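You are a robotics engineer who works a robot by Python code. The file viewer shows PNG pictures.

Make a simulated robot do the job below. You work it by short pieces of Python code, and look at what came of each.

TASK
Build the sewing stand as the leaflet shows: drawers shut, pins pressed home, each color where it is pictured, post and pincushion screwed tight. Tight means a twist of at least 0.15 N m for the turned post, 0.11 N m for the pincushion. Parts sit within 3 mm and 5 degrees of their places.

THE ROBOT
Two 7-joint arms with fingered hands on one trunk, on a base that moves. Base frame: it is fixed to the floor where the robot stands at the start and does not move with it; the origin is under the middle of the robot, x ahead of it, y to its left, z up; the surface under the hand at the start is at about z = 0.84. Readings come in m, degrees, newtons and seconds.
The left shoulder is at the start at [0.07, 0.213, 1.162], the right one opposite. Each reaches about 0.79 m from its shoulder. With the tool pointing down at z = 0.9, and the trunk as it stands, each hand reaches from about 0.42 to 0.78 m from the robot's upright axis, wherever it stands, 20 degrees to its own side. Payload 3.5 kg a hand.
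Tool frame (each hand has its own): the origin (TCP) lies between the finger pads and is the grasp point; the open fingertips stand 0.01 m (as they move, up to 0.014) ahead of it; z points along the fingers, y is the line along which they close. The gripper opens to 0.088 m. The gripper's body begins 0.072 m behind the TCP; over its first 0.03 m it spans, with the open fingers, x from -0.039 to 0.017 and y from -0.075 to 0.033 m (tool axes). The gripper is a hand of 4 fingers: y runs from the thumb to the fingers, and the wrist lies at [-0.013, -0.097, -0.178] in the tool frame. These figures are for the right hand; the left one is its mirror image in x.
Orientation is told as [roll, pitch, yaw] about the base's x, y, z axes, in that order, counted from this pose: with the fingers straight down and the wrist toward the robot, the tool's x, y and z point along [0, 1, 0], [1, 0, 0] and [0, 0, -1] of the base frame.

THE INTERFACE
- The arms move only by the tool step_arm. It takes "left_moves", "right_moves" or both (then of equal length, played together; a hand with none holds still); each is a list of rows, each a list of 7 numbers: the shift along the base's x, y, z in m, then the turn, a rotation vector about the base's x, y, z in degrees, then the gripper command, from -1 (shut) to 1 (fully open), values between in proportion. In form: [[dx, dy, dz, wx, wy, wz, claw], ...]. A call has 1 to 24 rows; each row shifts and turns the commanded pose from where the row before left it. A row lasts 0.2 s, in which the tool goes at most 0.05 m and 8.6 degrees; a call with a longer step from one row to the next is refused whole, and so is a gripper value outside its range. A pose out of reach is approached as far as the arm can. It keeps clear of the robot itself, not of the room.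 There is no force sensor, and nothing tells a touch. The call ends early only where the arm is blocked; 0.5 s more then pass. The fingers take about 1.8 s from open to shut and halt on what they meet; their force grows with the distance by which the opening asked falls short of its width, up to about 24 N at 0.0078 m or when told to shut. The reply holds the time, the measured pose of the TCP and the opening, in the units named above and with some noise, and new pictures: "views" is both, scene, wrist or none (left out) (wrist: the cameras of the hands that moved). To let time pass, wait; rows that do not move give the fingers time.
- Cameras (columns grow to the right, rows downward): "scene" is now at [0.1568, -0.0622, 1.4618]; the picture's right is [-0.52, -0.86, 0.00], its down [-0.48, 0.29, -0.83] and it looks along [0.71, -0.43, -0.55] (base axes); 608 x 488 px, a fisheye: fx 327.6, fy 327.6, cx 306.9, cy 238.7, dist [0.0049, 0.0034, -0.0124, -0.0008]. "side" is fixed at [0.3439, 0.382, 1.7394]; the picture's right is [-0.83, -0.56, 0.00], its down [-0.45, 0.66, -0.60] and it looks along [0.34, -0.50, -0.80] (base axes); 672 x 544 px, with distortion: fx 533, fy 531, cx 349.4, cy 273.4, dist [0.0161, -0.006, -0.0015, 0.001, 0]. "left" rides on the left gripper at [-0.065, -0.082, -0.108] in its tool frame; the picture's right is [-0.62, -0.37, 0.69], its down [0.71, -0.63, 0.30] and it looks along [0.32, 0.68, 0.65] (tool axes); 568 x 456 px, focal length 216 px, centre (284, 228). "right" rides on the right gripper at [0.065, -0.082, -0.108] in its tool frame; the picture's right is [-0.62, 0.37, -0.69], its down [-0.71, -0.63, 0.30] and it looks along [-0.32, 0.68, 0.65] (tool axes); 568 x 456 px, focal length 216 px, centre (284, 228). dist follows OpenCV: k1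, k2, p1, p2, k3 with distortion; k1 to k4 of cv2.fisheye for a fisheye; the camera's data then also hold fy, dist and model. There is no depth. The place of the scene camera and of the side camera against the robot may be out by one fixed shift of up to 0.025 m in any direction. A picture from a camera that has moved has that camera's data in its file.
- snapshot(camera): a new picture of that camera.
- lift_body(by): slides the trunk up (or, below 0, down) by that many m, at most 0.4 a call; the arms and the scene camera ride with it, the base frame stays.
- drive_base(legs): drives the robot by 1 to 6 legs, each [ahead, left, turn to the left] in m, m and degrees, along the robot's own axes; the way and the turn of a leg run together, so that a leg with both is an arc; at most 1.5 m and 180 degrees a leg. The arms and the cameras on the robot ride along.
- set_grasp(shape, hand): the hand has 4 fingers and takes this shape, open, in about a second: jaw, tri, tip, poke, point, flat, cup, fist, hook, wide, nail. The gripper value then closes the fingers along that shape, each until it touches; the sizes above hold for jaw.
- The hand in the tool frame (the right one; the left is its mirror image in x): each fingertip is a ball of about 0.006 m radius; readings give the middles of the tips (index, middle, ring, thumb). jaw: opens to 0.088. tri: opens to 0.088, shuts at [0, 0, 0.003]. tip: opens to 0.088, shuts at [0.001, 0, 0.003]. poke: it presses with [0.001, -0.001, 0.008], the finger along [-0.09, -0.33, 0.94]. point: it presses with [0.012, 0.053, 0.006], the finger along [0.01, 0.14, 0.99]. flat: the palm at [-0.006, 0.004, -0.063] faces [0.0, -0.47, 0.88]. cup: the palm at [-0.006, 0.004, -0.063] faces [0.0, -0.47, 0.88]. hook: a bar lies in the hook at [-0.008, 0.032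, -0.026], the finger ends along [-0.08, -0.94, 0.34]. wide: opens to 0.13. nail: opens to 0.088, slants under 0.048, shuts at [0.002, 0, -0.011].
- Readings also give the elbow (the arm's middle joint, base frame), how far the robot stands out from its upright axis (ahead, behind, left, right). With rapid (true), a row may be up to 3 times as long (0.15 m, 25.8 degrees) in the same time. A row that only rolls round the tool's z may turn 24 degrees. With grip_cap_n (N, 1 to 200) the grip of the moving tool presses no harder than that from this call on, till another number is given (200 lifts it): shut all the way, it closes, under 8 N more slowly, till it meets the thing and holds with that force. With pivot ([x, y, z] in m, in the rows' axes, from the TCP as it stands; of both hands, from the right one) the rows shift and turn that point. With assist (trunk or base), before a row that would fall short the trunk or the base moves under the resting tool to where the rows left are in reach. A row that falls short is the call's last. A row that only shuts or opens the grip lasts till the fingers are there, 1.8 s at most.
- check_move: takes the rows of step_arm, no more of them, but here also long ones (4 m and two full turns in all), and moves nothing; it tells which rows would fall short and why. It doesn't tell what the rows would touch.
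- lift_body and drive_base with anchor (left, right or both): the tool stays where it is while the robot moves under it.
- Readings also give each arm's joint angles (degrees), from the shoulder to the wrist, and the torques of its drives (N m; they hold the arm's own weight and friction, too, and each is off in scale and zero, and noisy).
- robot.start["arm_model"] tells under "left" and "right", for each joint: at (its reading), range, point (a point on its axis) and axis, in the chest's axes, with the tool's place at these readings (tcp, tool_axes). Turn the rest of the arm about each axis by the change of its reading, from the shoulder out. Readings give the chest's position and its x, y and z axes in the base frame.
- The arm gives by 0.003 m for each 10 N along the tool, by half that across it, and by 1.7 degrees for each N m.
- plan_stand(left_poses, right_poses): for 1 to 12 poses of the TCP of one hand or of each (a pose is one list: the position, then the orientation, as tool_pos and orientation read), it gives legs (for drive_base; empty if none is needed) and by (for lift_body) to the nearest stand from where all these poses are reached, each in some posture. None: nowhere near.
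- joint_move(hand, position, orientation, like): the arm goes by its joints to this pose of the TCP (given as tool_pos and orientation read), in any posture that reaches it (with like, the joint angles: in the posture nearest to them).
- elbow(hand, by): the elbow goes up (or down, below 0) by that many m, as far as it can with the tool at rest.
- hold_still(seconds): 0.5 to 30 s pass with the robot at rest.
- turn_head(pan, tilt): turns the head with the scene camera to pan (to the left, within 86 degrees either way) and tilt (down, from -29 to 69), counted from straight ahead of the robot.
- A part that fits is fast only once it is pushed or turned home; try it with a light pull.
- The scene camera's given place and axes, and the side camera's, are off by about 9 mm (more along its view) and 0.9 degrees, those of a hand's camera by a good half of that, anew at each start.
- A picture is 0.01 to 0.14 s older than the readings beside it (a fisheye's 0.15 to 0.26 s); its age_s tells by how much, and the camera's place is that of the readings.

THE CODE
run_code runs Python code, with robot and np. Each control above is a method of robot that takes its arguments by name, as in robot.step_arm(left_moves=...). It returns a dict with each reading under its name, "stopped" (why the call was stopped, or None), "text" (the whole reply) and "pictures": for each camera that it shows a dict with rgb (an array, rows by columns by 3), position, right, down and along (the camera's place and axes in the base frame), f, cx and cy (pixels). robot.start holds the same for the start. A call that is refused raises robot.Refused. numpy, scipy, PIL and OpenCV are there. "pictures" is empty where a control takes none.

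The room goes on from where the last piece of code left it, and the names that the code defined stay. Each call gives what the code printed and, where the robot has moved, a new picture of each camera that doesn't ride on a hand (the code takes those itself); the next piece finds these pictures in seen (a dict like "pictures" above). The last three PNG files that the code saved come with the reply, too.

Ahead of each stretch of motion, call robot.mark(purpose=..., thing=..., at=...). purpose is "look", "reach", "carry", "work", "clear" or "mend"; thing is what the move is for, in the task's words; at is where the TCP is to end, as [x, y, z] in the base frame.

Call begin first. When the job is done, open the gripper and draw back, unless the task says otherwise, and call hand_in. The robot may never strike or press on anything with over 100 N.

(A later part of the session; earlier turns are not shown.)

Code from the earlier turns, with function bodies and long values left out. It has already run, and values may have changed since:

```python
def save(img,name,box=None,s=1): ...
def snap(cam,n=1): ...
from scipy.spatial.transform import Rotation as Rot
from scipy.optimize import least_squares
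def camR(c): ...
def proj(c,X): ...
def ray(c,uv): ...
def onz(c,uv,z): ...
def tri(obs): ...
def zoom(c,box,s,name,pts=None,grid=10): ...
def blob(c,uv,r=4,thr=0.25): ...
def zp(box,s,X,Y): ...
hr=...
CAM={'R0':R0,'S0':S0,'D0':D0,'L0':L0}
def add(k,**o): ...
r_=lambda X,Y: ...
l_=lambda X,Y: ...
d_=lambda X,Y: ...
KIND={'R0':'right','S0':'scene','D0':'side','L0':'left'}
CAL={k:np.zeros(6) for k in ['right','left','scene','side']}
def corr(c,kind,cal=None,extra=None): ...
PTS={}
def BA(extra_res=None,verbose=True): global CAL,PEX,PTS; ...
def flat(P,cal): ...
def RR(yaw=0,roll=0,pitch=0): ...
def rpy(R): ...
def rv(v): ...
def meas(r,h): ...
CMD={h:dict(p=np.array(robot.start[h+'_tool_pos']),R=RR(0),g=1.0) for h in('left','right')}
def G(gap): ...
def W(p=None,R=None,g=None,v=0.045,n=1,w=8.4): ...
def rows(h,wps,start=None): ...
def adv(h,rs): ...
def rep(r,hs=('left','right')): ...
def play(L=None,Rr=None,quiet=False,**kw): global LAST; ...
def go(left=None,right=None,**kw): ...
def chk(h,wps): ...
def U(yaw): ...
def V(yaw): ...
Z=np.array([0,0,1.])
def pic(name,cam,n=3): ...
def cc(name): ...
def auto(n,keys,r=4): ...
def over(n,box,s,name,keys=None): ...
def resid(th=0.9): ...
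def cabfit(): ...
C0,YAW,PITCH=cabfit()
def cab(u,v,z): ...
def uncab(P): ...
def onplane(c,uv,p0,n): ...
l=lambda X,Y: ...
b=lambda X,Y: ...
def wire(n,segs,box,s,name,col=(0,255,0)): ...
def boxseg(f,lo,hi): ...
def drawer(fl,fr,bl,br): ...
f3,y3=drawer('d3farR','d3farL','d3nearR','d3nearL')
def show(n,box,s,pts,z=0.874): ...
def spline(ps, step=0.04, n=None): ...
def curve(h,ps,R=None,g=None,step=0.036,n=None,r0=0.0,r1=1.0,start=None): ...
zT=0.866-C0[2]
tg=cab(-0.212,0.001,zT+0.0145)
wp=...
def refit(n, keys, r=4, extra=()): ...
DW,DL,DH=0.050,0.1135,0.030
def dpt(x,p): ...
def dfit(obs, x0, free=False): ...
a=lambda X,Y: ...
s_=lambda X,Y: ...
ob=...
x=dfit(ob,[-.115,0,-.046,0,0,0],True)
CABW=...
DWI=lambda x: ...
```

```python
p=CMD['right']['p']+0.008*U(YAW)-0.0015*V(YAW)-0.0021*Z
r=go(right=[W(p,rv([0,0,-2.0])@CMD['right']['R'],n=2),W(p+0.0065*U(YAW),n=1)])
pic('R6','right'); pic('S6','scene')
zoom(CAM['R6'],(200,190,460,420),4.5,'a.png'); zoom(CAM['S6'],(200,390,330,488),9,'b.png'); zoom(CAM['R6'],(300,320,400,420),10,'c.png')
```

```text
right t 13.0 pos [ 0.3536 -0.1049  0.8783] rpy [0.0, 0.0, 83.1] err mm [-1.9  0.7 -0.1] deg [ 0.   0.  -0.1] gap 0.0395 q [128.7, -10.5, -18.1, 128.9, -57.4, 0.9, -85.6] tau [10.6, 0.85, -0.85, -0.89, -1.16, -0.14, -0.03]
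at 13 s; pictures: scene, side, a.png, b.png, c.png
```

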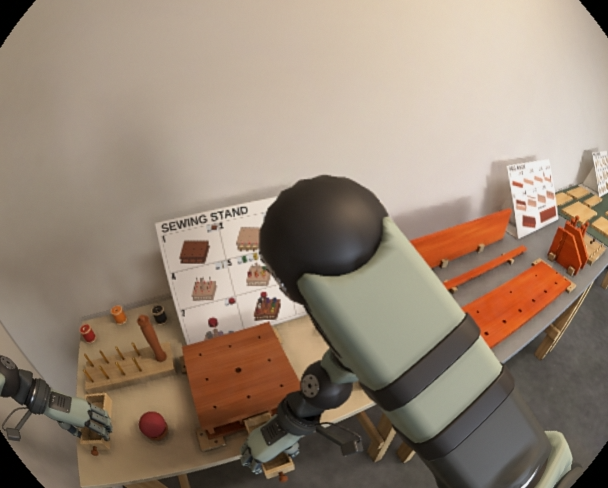

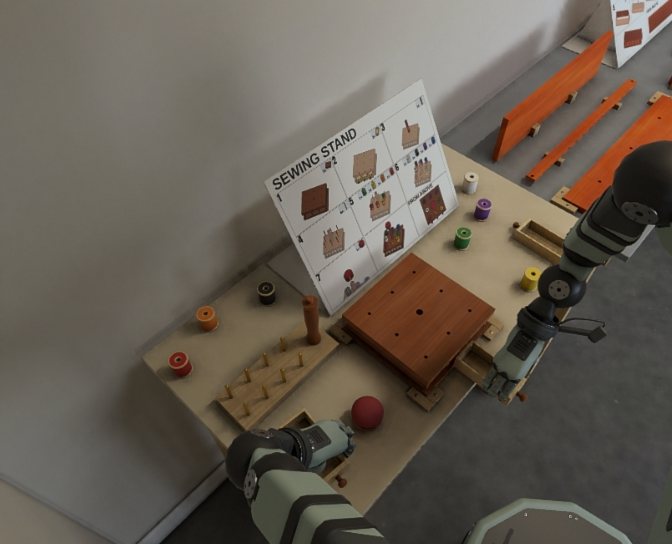

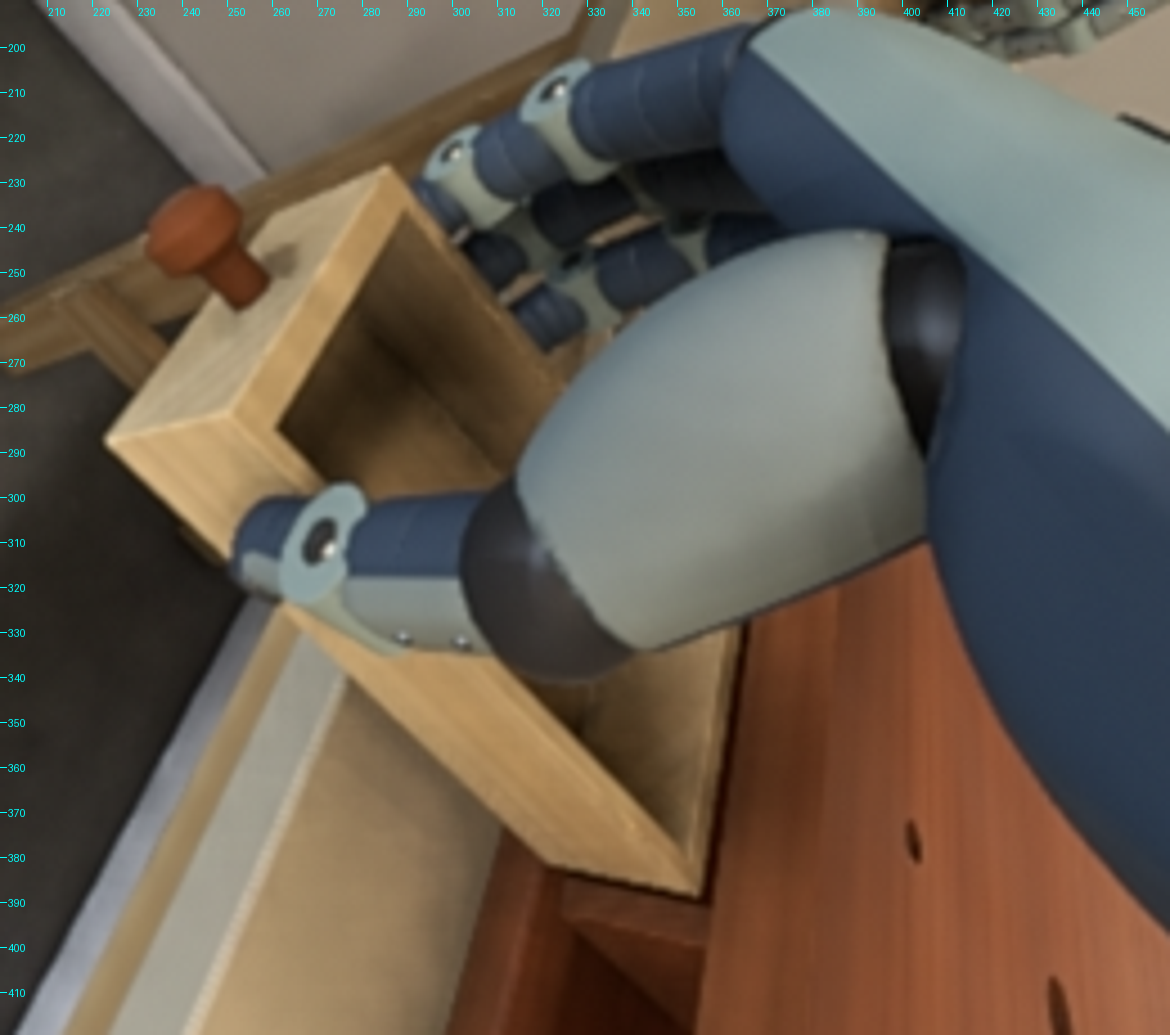

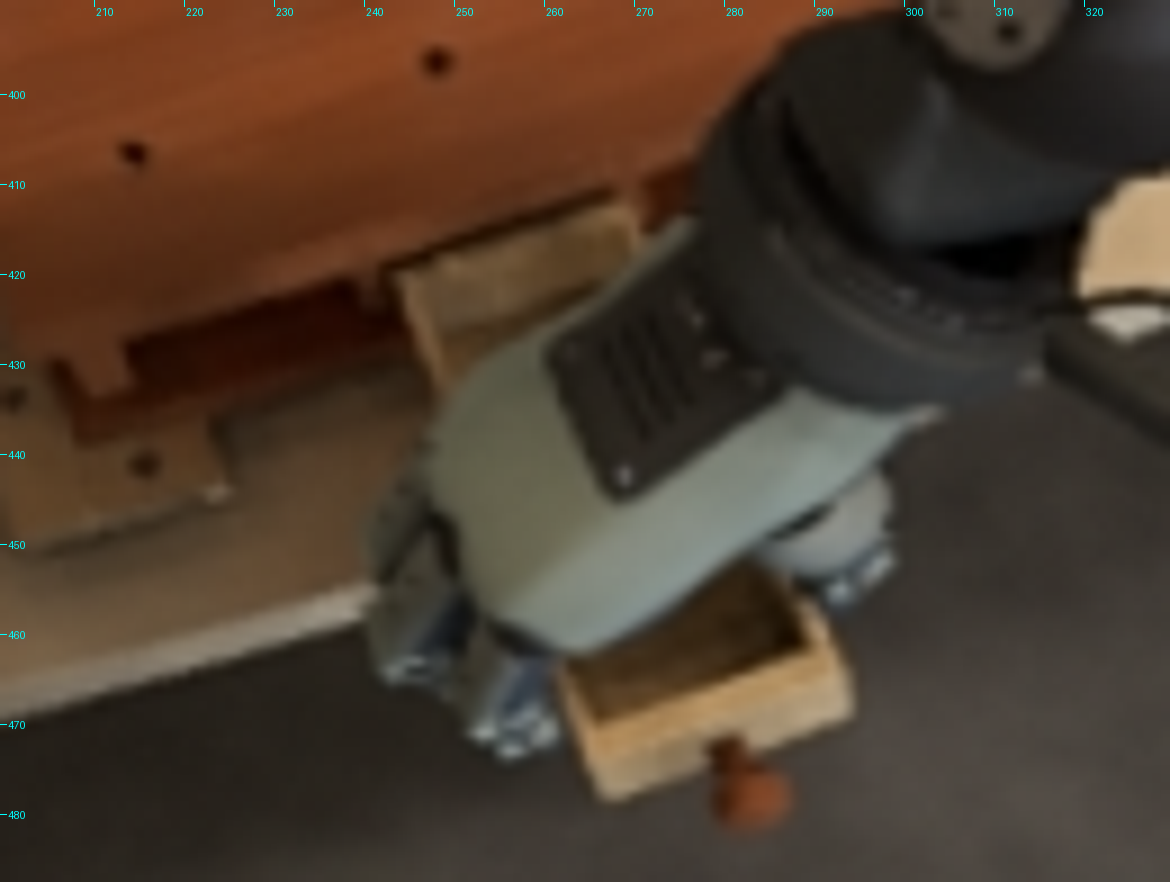

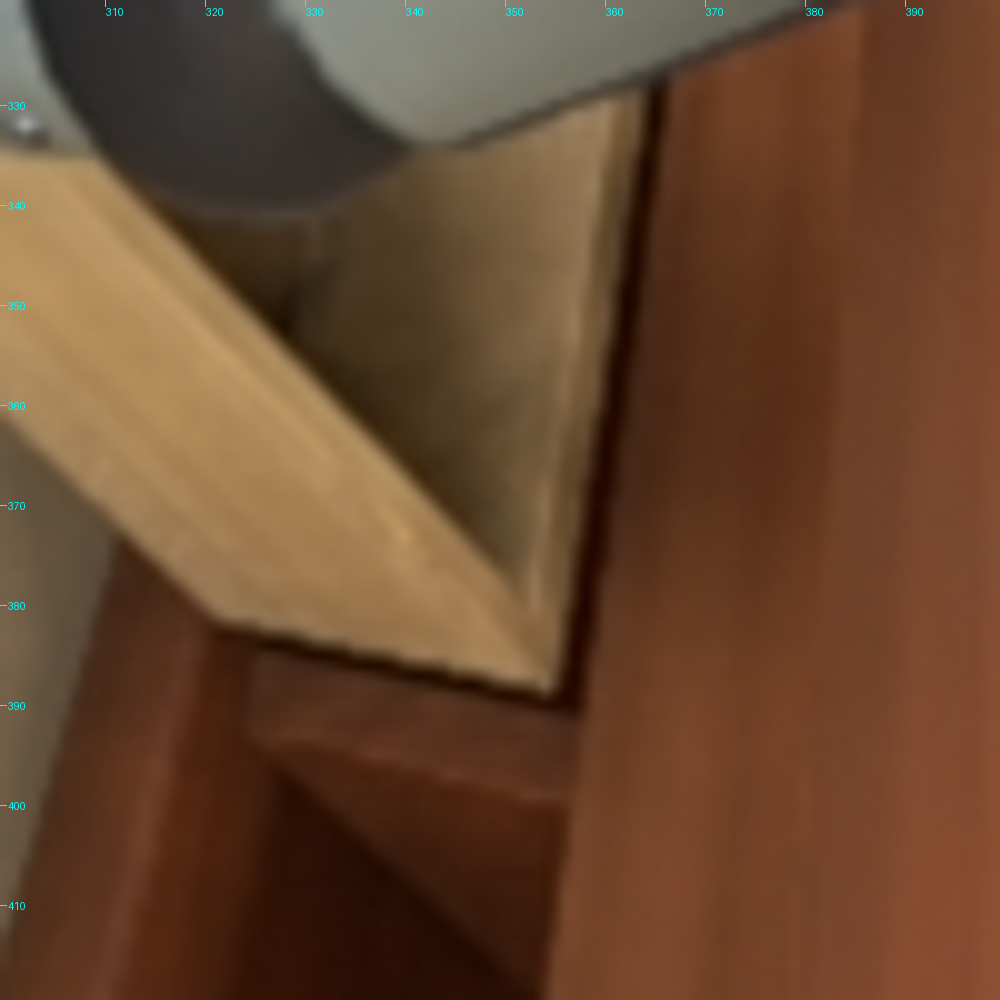

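```python
a=lambda X,Y: zp((200,190),4.5,X,Y); c_=lambda X,Y: zp((300,320),10,X,Y)
ob=[('R6','FLt',a(388,165)),('R6','FRt',a(230,413)),('R6','FRb',a(104,440)),('R6','BRt',c_(557,695)),('R6','BRb',c_(215,620))]
x=dfit(ob,[-.1,0,-.047,0,0,0])
for pt in [(570,715),(260,645),(570,805),(250,742)]: print(uncab(onplane(cc('R6'),c_(*pt),cab(-.094,0,0),U(YAW))))
for pt in [(575,715),(660,90)]: print('ceil',uncab(onplane(cc('R6'),c_(*pt),cab(-.098,0,0),U(YAW))))
for k in hr:
    u=proj(cc('R6'),PTS[k])[0]
    if k in('FM','MR','FR') and u[1]<450: print(k,u,blob(cc('R6'),u,5))
refit('S6',['BL','BM','BR','ML','C','MR','FL','FM'],3)
s_=lambda X,Y: zp((200,390),9,X,Y)
for pt in [(398,272),(628,203)]: print(uncab(onz(cc('S6'),s_(*pt),C0[2]-.0175)))
```

```text
drawer rear-bottom uvz [-0.1013 -0.0018 -0.0454] rpy [ 0.3077  0.0871 -0.2531] dims [0.05   0.1135 0.03  ] res [ 0.4  0.1 -0.2 -0.2 -0.1  0.3  0.1 -0.2 -0.1  0.1 -0.   0.  -0. ]
[-0.094  -0.0256 -0.0189]
[-0.094  -0.0252 -0.0465]
[-0.094  -0.0311 -0.018 ]
[-0.094  -0.032  -0.0454]
ceil [-0.098  -0.027  -0.0161]
ceil [-0.098   0.0208 -0.0162]
FM [401.2431 377.1656] [402.4925 376.7535]
S6 pre [[-0.0, -0.1], [-0.0, -0.2], [-0.2, 0.1], [0.1, 0.1], [0.1, -0.1], [0.1, 0.0], [0.0, -0.3], [-0.1, -0.2]] ex [-0.0042 -0.0221  0.0995] [0.0101 0.0025 0.0075]
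[-0.1015  0.0228 -0.0175]
[-0.1032 -0.0267 -0.0175]
at 13 s; pictures: none, as the robot has not moved
```

```python
p=CMD['right']['p']+0.0024*V(YAW)-0.0013*Z
print(uncab(p))
robot.mark(purpose='work',thing='drawer',at=list(p+0.058*U(YAW)))
r=go(right=[W(p,n=1),W(p+0.003*U(YAW),n=1),W(p+0.015*U(YAW),n=2)])
pic('R7','right')
d=np.abs(CAM['R7']['rgb'][225:290,225:290].astype(float)-CAM['R6']['rgb'][225:290,225:290]); print(d.mean())
zoom(CAM['R7'],(200,190,460,420),4.5,'a.png')
```

```text
[-0.1975  0.0019 -0.027 ]
right t 14.2 pos [ 0.3682 -0.1051  0.8768] rpy [0.1, 0.1, 83.1] err mm [-2.5  0.3 -0.3] deg [-0.1  0.1 -0.1] gap 0.0393 q [128.0, -10.3, -17.6, 125.4, -56.9, -0.3, -83.1] tau [10.62, 0.67, -1.02, -0.56, -1.04, 0.04, 0.01]
8.410729783037475
at 14 s; pictures: scene, side, a.png
```

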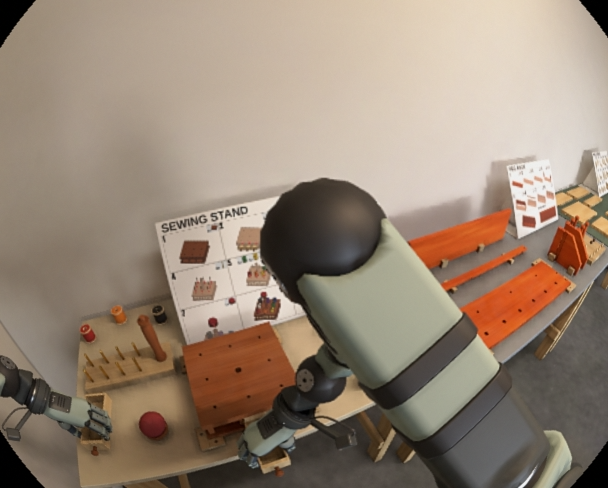

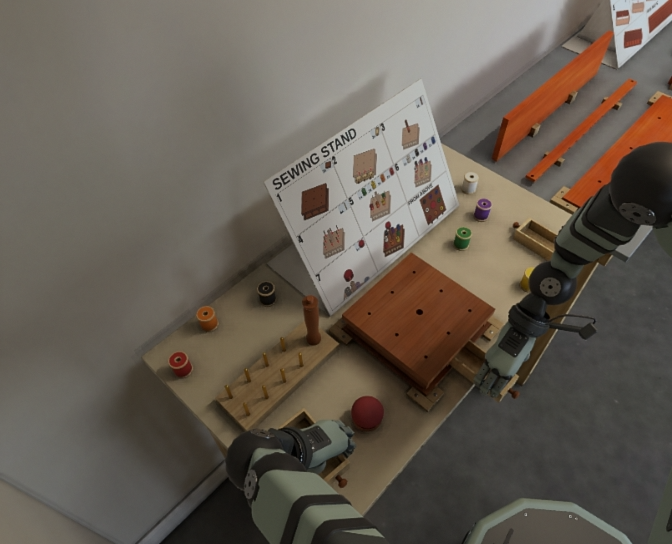

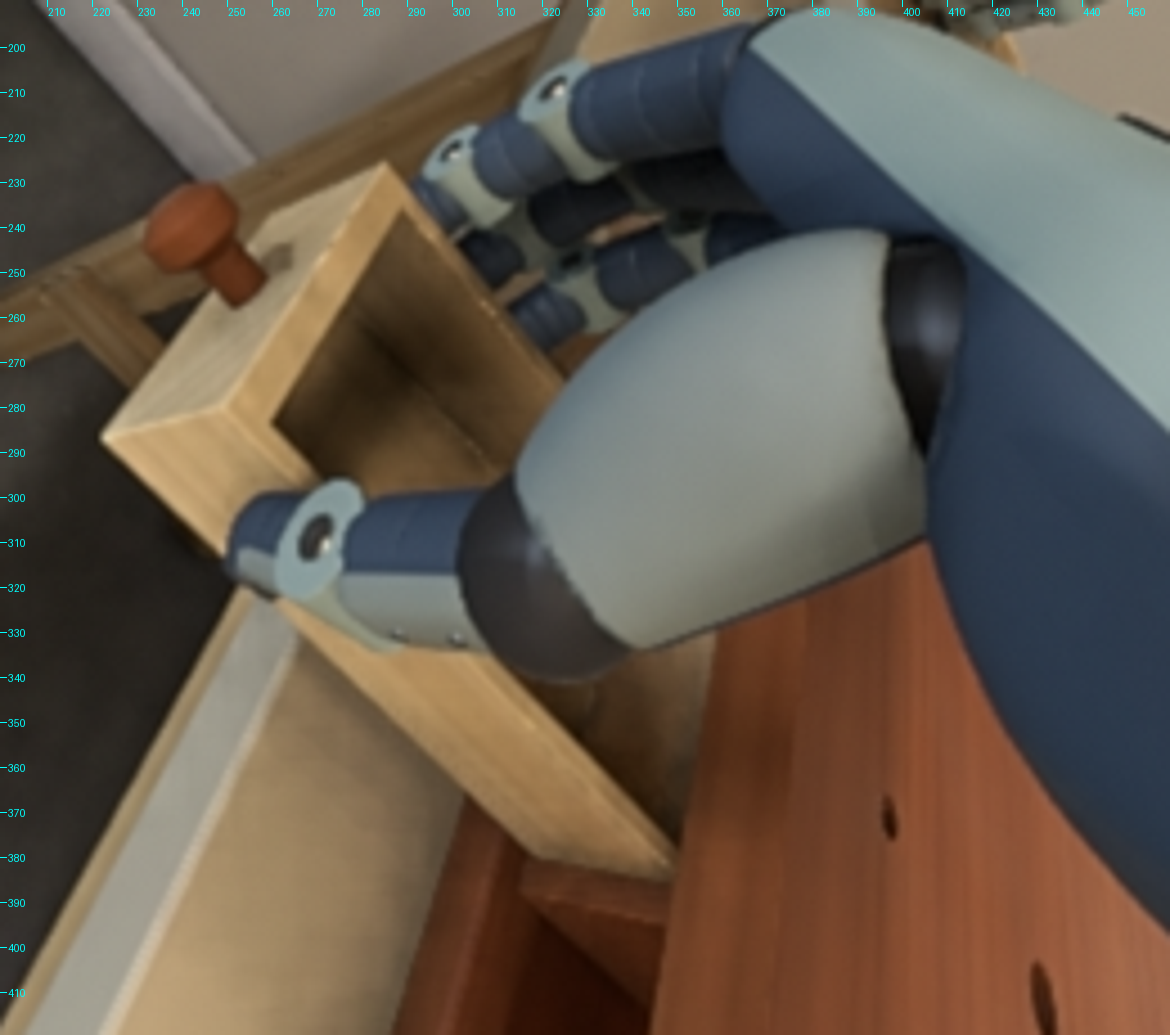

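```python
p=CMD['right']['p']+0.044*U(YAW)
r=go(right=[W(p,v=0.012)])
pic('R8','right'); print(r['right_fingertips'])
zoom(CAM['R8'],(200,190,460,420),4.5,'a.png')
```

```text
right t 15.4 pos [ 0.4119 -0.1097  0.8778] rpy [0.1, 0.0, 83.1] err mm [-2.3  2.1  0.7] deg [ 0.   0.1 -0.1] gap 0.0393 q [125.9, -8.2, -17.6, 114.6, -56.3, -5.7, -76.8] tau [12.22, 0.0, -1.02, -1.5, -0.74, 0.09, 0.0]
[[0.0047, 0.0277, 0.0049], [-0.0092, 0.028, 0.0037], [-0.0242, 0.0283, 0.0002], [0.0, -0.0296, 0.0033]]
at 15 s; pictures: scene, side, a.png
```

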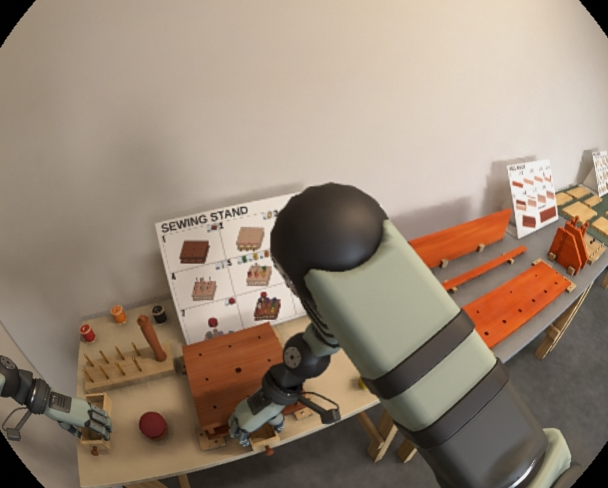

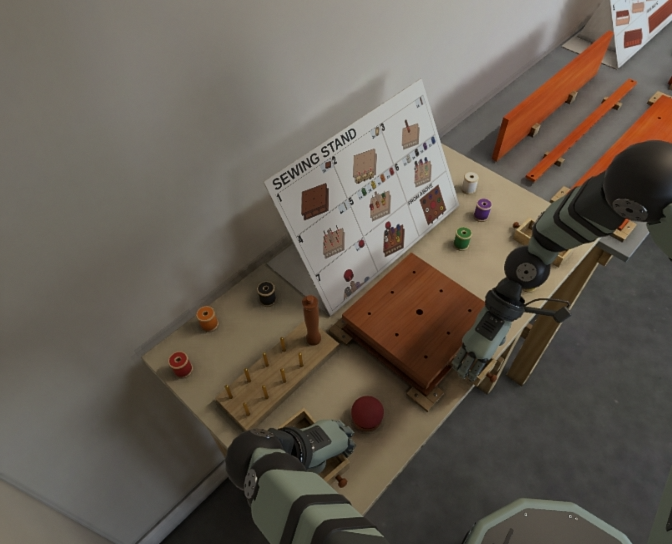

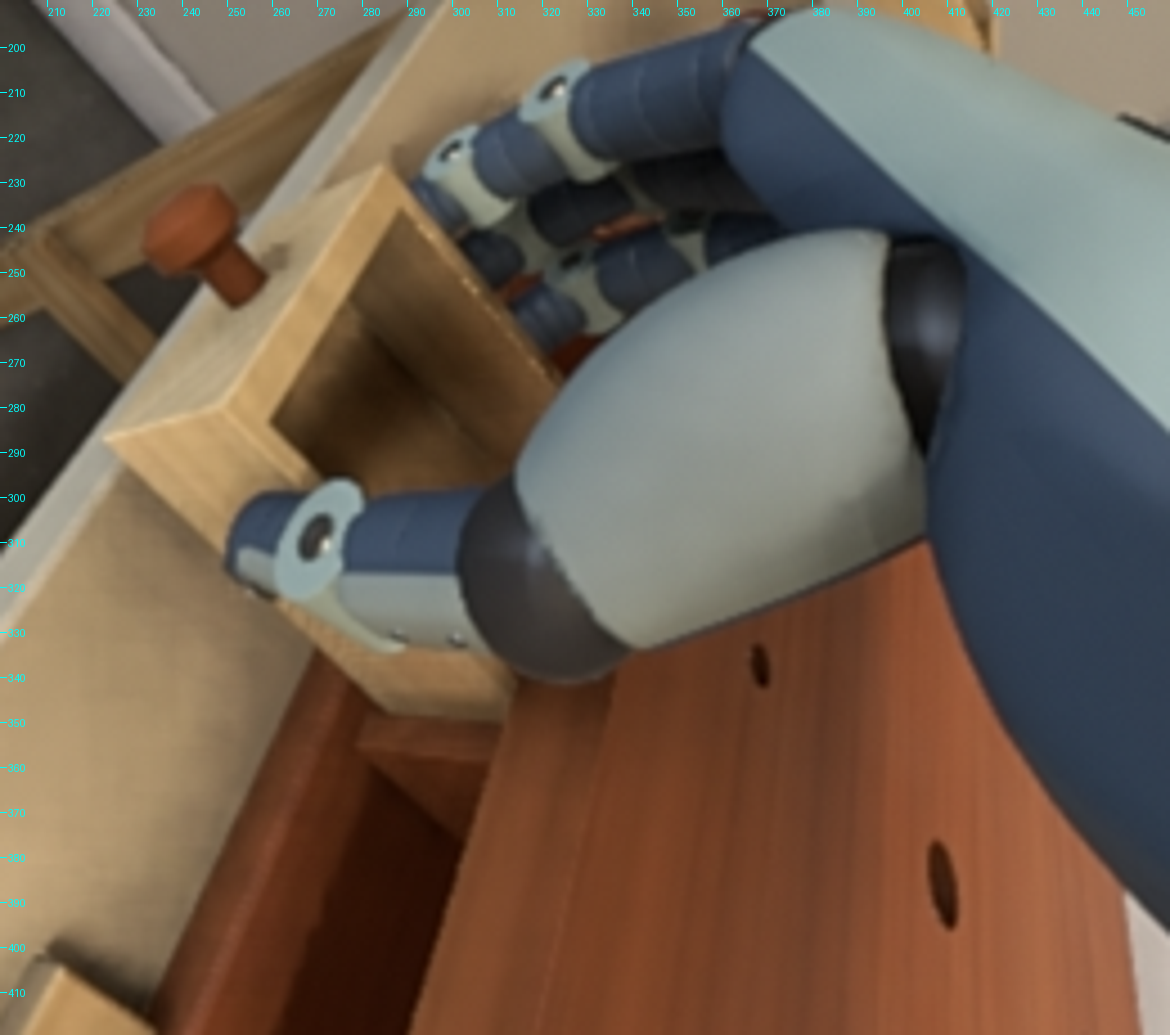

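```python
robot.mark(purpose='work',thing='drawer',at=list(cab(-0.143,-0.005,-0.031)))
r=go(right=[W(g=G(0.072)),W(cab(-0.195,0.002,-0.027),v=0.03),W(cab(-0.218,-0.003,-0.03),RR(YAW+90),n=1,g=-1),W(cab(-0.218,-0.005,-0.031),n=1),W(g=-1)])
print(r['right_fingertips'])
pic('R9','right'); zoom(CAM['R9'],(200,190,460,420),4.5,'a.png')
```

```text
right t 18.1 pos [ 0.3326 -0.1063  0.8728] rpy [0.1, 0.1, 81.5] err mm [-2.   0.8 -0.3] deg [-0.1  0.1 -0.1] gap 0.0469 q [128.1, -9.5, -17.4, 134.0, -56.5, 5.1, -89.4] tau [10.62, -0.27, -0.46, -0.56, -1.0, -0.19, 0.09]
[[0.0054, 0.0303, 0.004], [-0.0083, 0.0293, 0.0039], [-0.0233, 0.0309, 0.0001], [0.0005, -0.0281, 0.0016]]
at 19 s; pictures: scene, side, a.png
```

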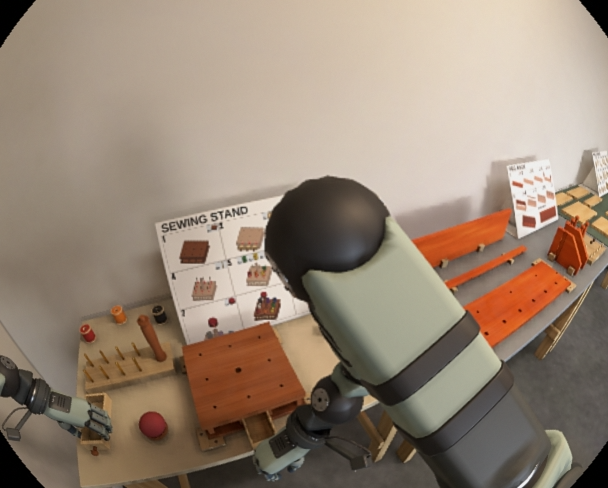

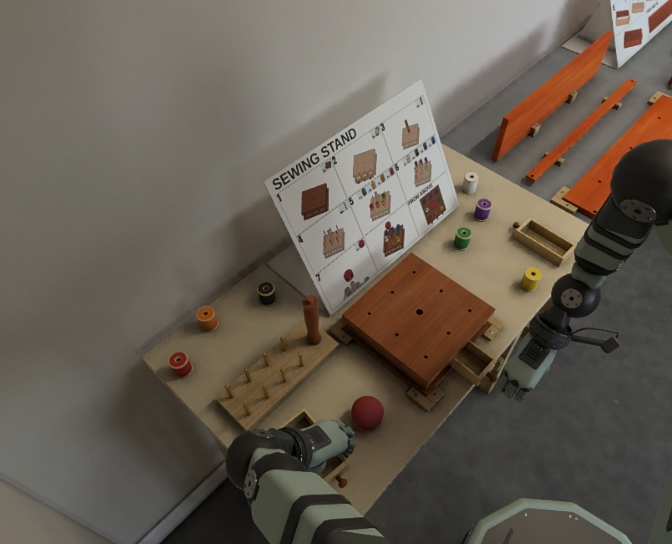

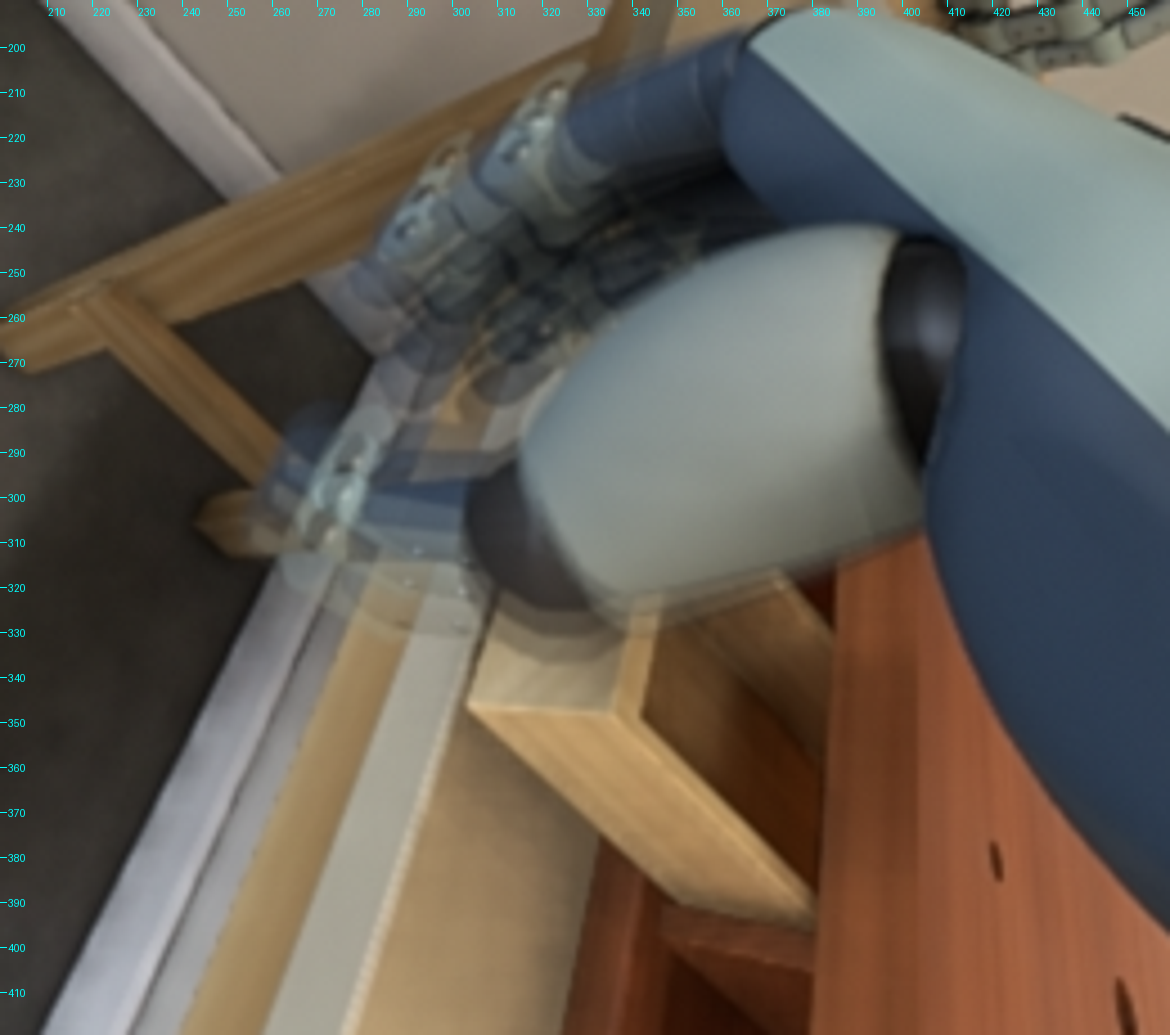

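```python
r=go(right=[W(cab(-0.16,-0.005,-0.031),v=0.016),W(cab(-0.143,-0.005,-0.031),v=0.006)])
print(r['right_fingertips'])
pic('R9','right'); pic('S9','scene'); pic('D9','side'); zoom(CAM['R9'],(200,190,460,420),4.5,'a.png');  zoom(CAM['S9'],(200,390,330,488),9,'b.png'); zoom(CAM['D9'],(420,310,530,410),9,'c.png')
```

```text
right t 21.3 pos [ 0.4069 -0.1164  0.8727] rpy [0.1, 0.1, 81.5] err mm [-1.9  1.6 -0.4] deg [-0.1  0.1 -0.1] gap 0.0 q [125.8, -6.9, -17.6, 116.9, -55.2, -4.0, -78.5] tau [11.36, 0.15, -0.65, -1.49, -0.96, -0.03, 0.04]
[[0.0049, 0.0, 0.0032], [-0.0114, 0.0005, 0.002], [-0.0227, 0.0019, -0.0004], [-0.0015, 0.003, -0.0005]]
at 21 s; pictures: scene, side, a.png, b.png, c.png
```

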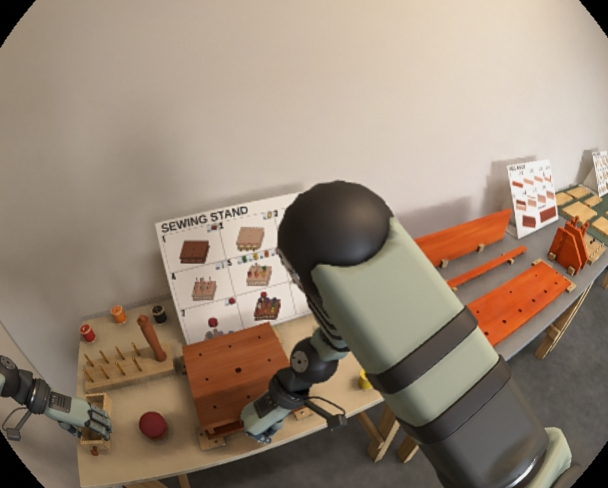

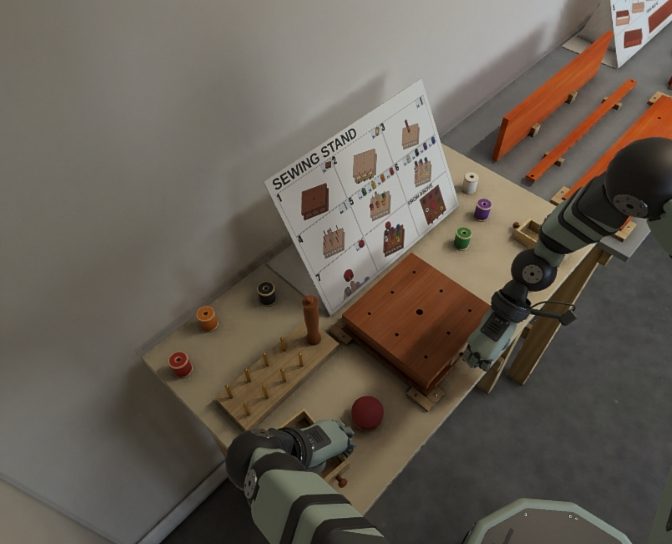

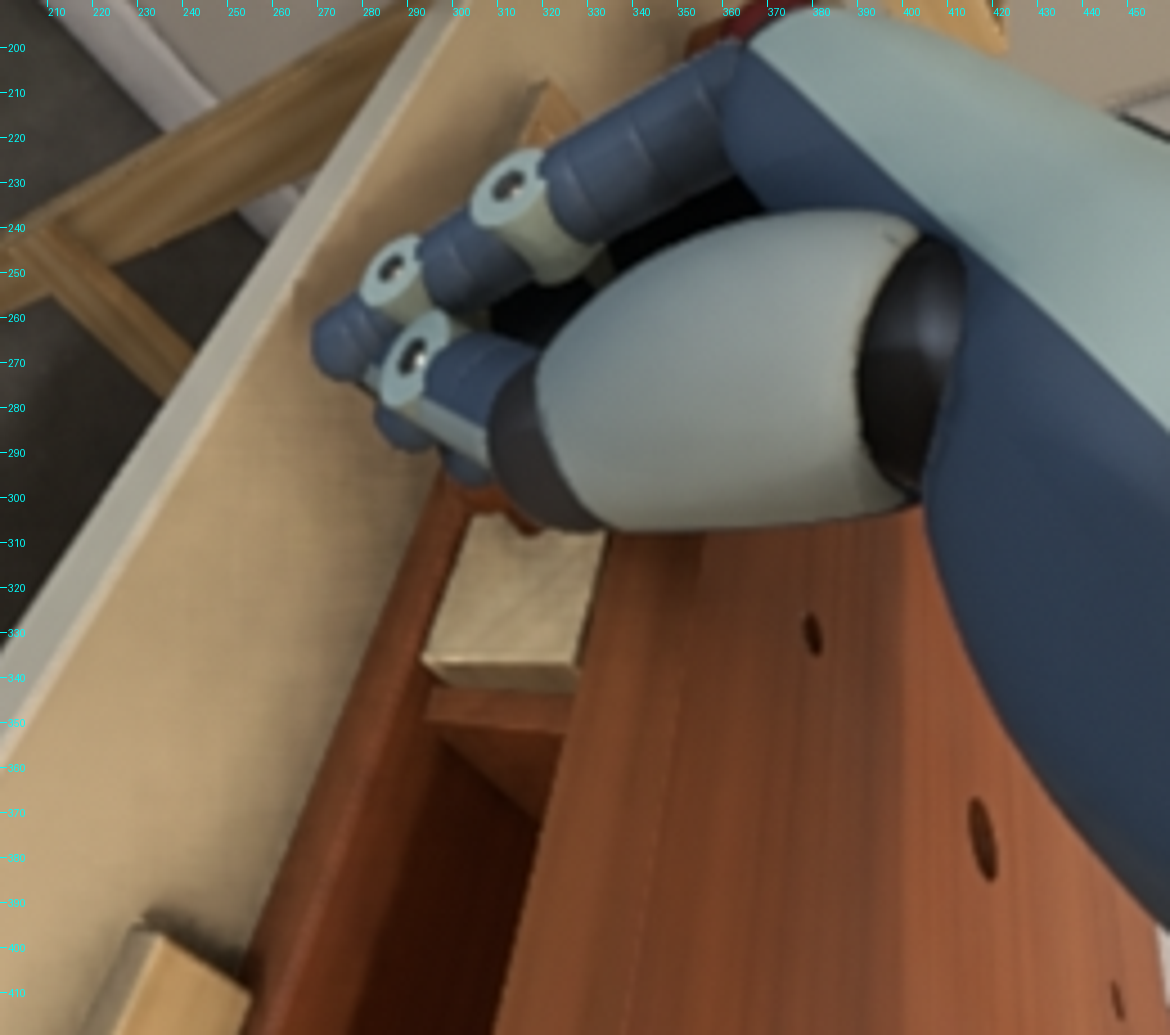

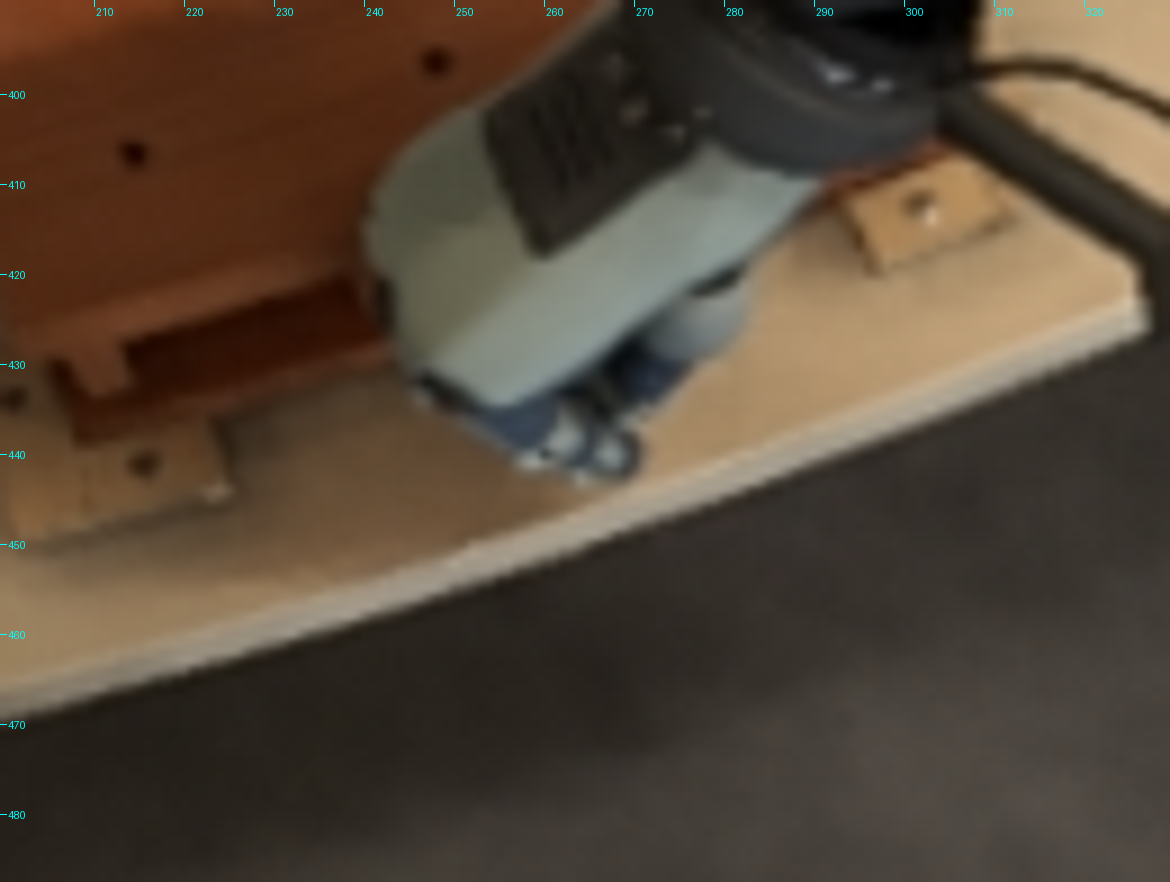

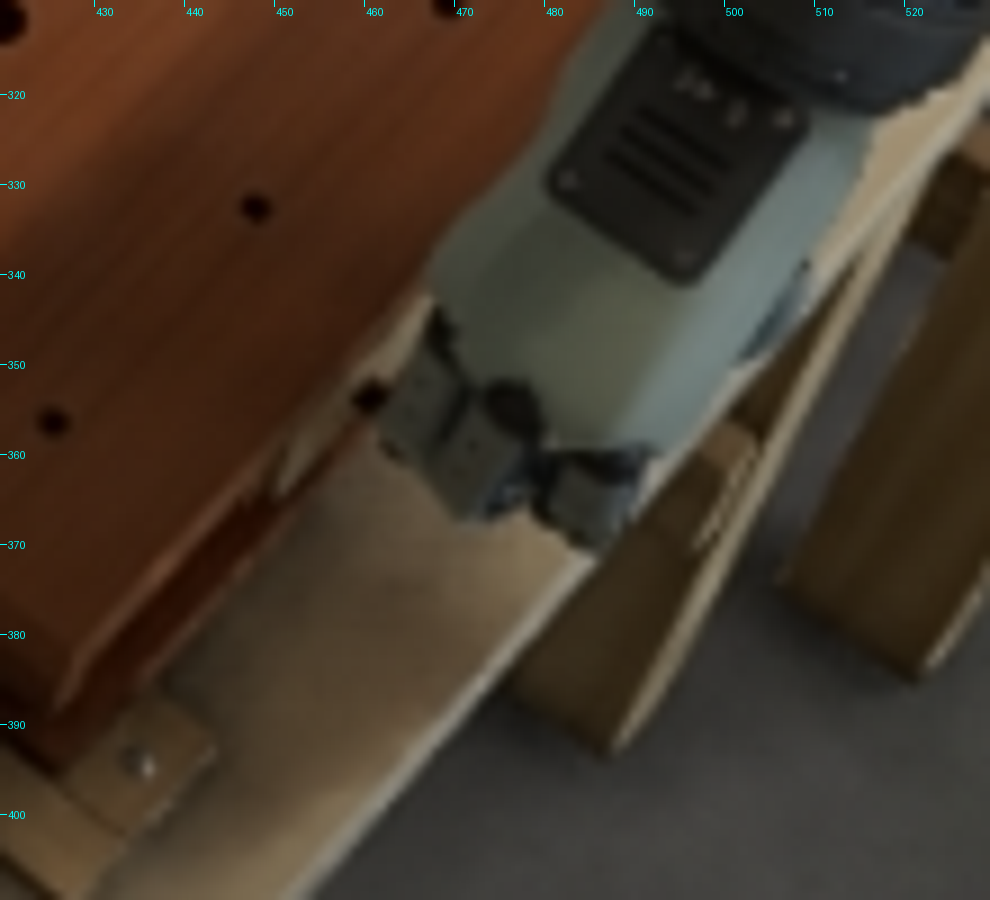

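```python
r=go(right=[W(cab(-0.1365,-0.004,-0.031),v=0.0035)])
print(r['right_fingertips'])
pic('R10','right'); pic('D10','side'); zoom(CAM['R10'],(250,240,400,380),7,'a.png'); zoom(CAM['D10'],(420,310,530,410),9,'c.png')
```

```text
right t 22.0 pos [ 0.41   -0.1173  0.8725] rpy [0.2, 0.1, 81.5] err mm [-5.3  0.7 -0.6] deg [-0.1  0.2 -0.1] gap 0.0 q [125.4, -6.7, -17.4, 115.3, -55.1, -4.7, -77.4] tau [13.08, -0.05, -0.99, -3.37, -0.82, 0.74, -0.05]
[[0.0049, 0.0, 0.0032], [-0.0114, 0.0005, 0.002], [-0.0237, 0.0014, -0.0009], [-0.0015, 0.003, -0.0005]]
at 22 s; pictures: scene, side, a.png, c.png
```

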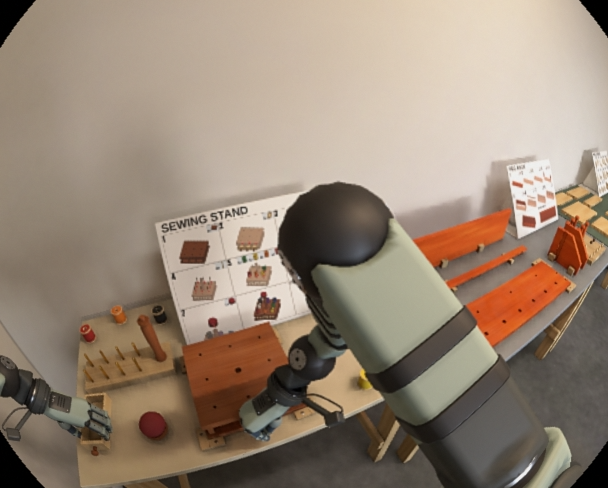

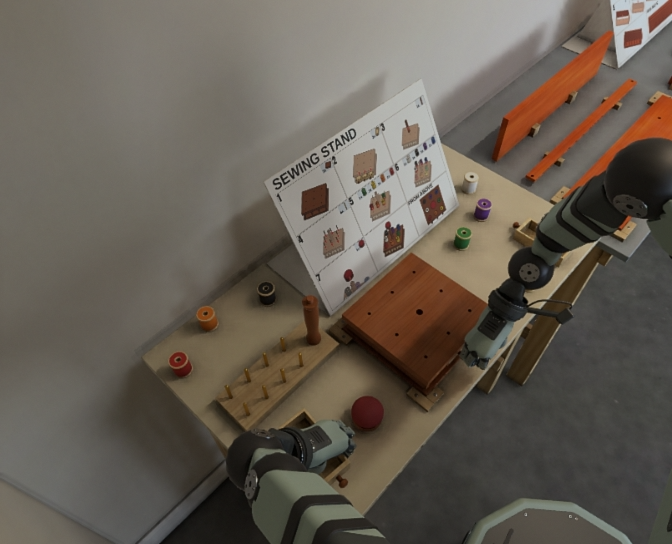

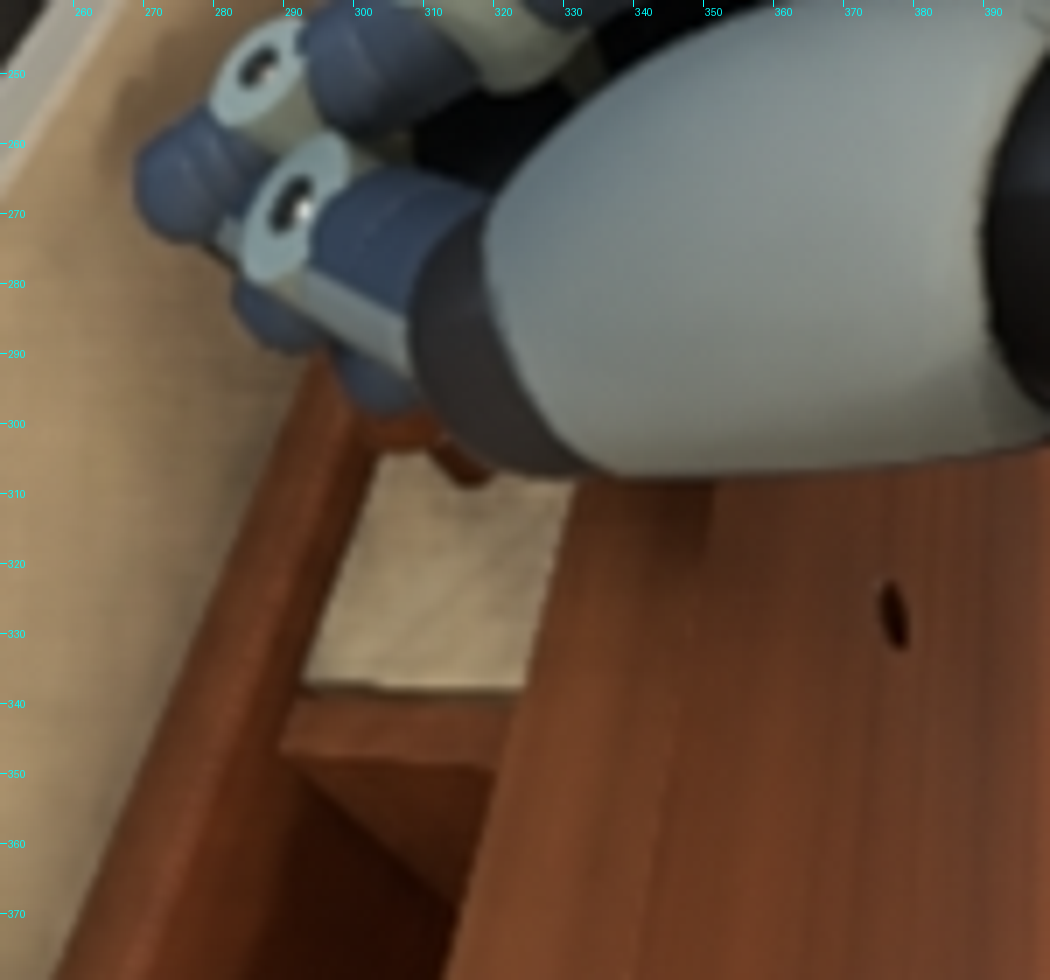

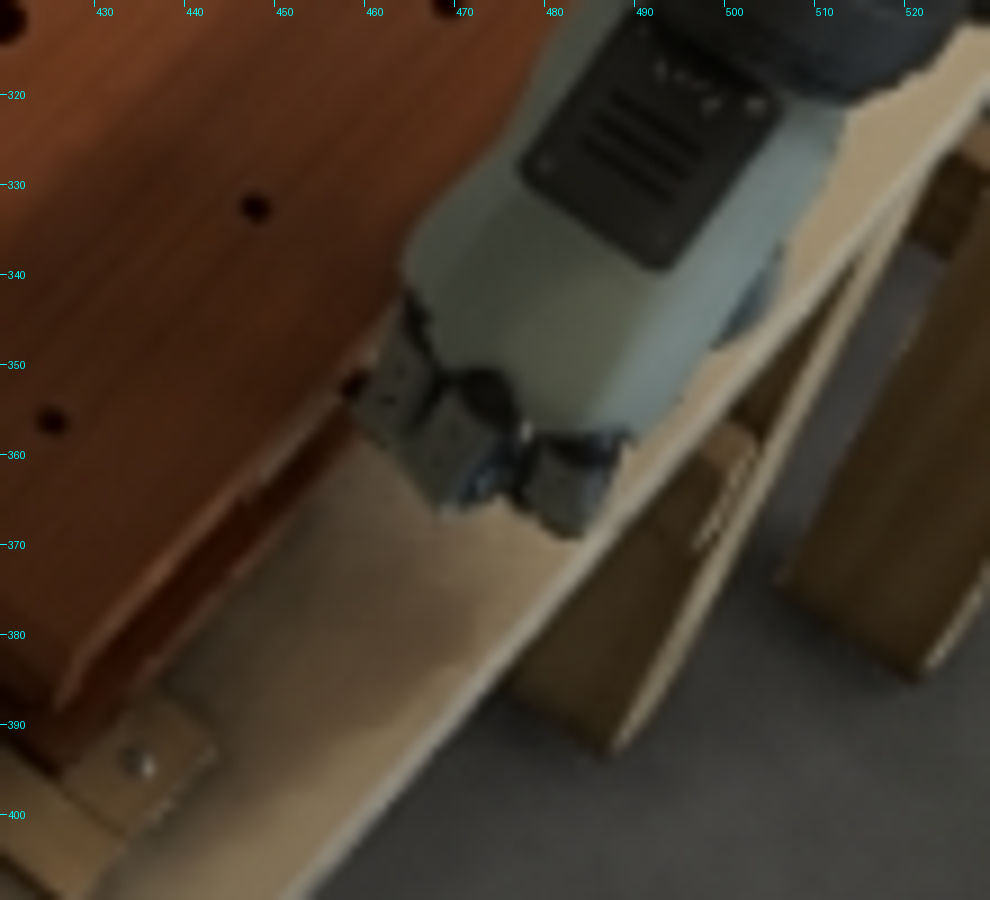

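```python
l=lambda X,Y: zp((200,100),4,X,Y)
ob=[('L5','FRt',l(371,471)),('L5','FLt',l(528,708)),('L5','FLb',l(636,733)),('L5','BLt',l(73,1137)),('L5','BLb',l(210,1112))]
xl=dfit(ob,[0.03,0.31,-.016,0,0,-5])
def to_slot(h,x,tgt):
    # hand pose that puts the drawer (fitted pose x) level at tgt
    Rc=Rot.from_euler('z',YAW,degrees=True).as_matrix(); Rd=Rc@Rot.from_euler('xyz',x[3:6],degrees=True).as_matrix()
    dR=Rc@Rd.T; return cab(*tgt)+dR@(CMD[h]['p']-cab(*x[:3])), dR@CMD[h]['R']
pl,Rl=to_slot('left',xl,(-0.108,0.0593,-0.047)); print(uncab(pl),rpy(Rl))
g3=f3+0.020*U(y3); g3[2]=0.866
wr=curve('right',[cab(-0.16,-0.01,-0.02),cab(-0.16,-0.08,0.05),g3+[-0.03,0.08,0.1],g3+0.045*Z],np.array([0,0,y3-270-81.6]),r0=0.08)
wr[3]['g']=G(0.074)
wl=[W(n=6)]+curve('left',[cab(-0.15,0.29,0.02),cab(-0.21,0.17,0.005),pl+[-0.006,0.03,0.006],pl],Rl)
print(len(wr),len(wl))
chk('right',wr[:24]); chk('left',wl)
```

```text
drawer rear-bottom uvz [ 0.0212  0.3045 -0.016 ] rpy [-0.2161  0.5834 -6.904 ] dims [0.05   0.1135 0.03  ] res [-0.3  0.4  0.1 -0.6  0.3  0.5 -0.3  0.3  0.2 -0.6  0.   0.  -0.1]
[-0.2015  0.0582 -0.0251] [  0.58     0.225  -99.2793]
24 13
right hand would fall short: row 9 (row 9: joint 4 at its end (1 is at the shoulder); short by 0.006 m and 3.0 degrees; another posture of the arm reaches the last pose; with assist the robot looks for a place from which the rows are in reach)
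right fingertips at the last pose, as now bent (base frame): [[0.471, -0.475, 0.908], [0.455, -0.472, 0.909], [0.443, -0.471, 0.912], [0.463, -0.477, 0.912]]
every row is in reach
left fingertips at the last pose, as now bent (base frame): [[0.351, -0.073, 0.877], [0.364, -0.075, 0.877], [0.378, -0.078, 0.88], [0.365, -0.017, 0.878]]
at 22 s; pictures: scene, side
```

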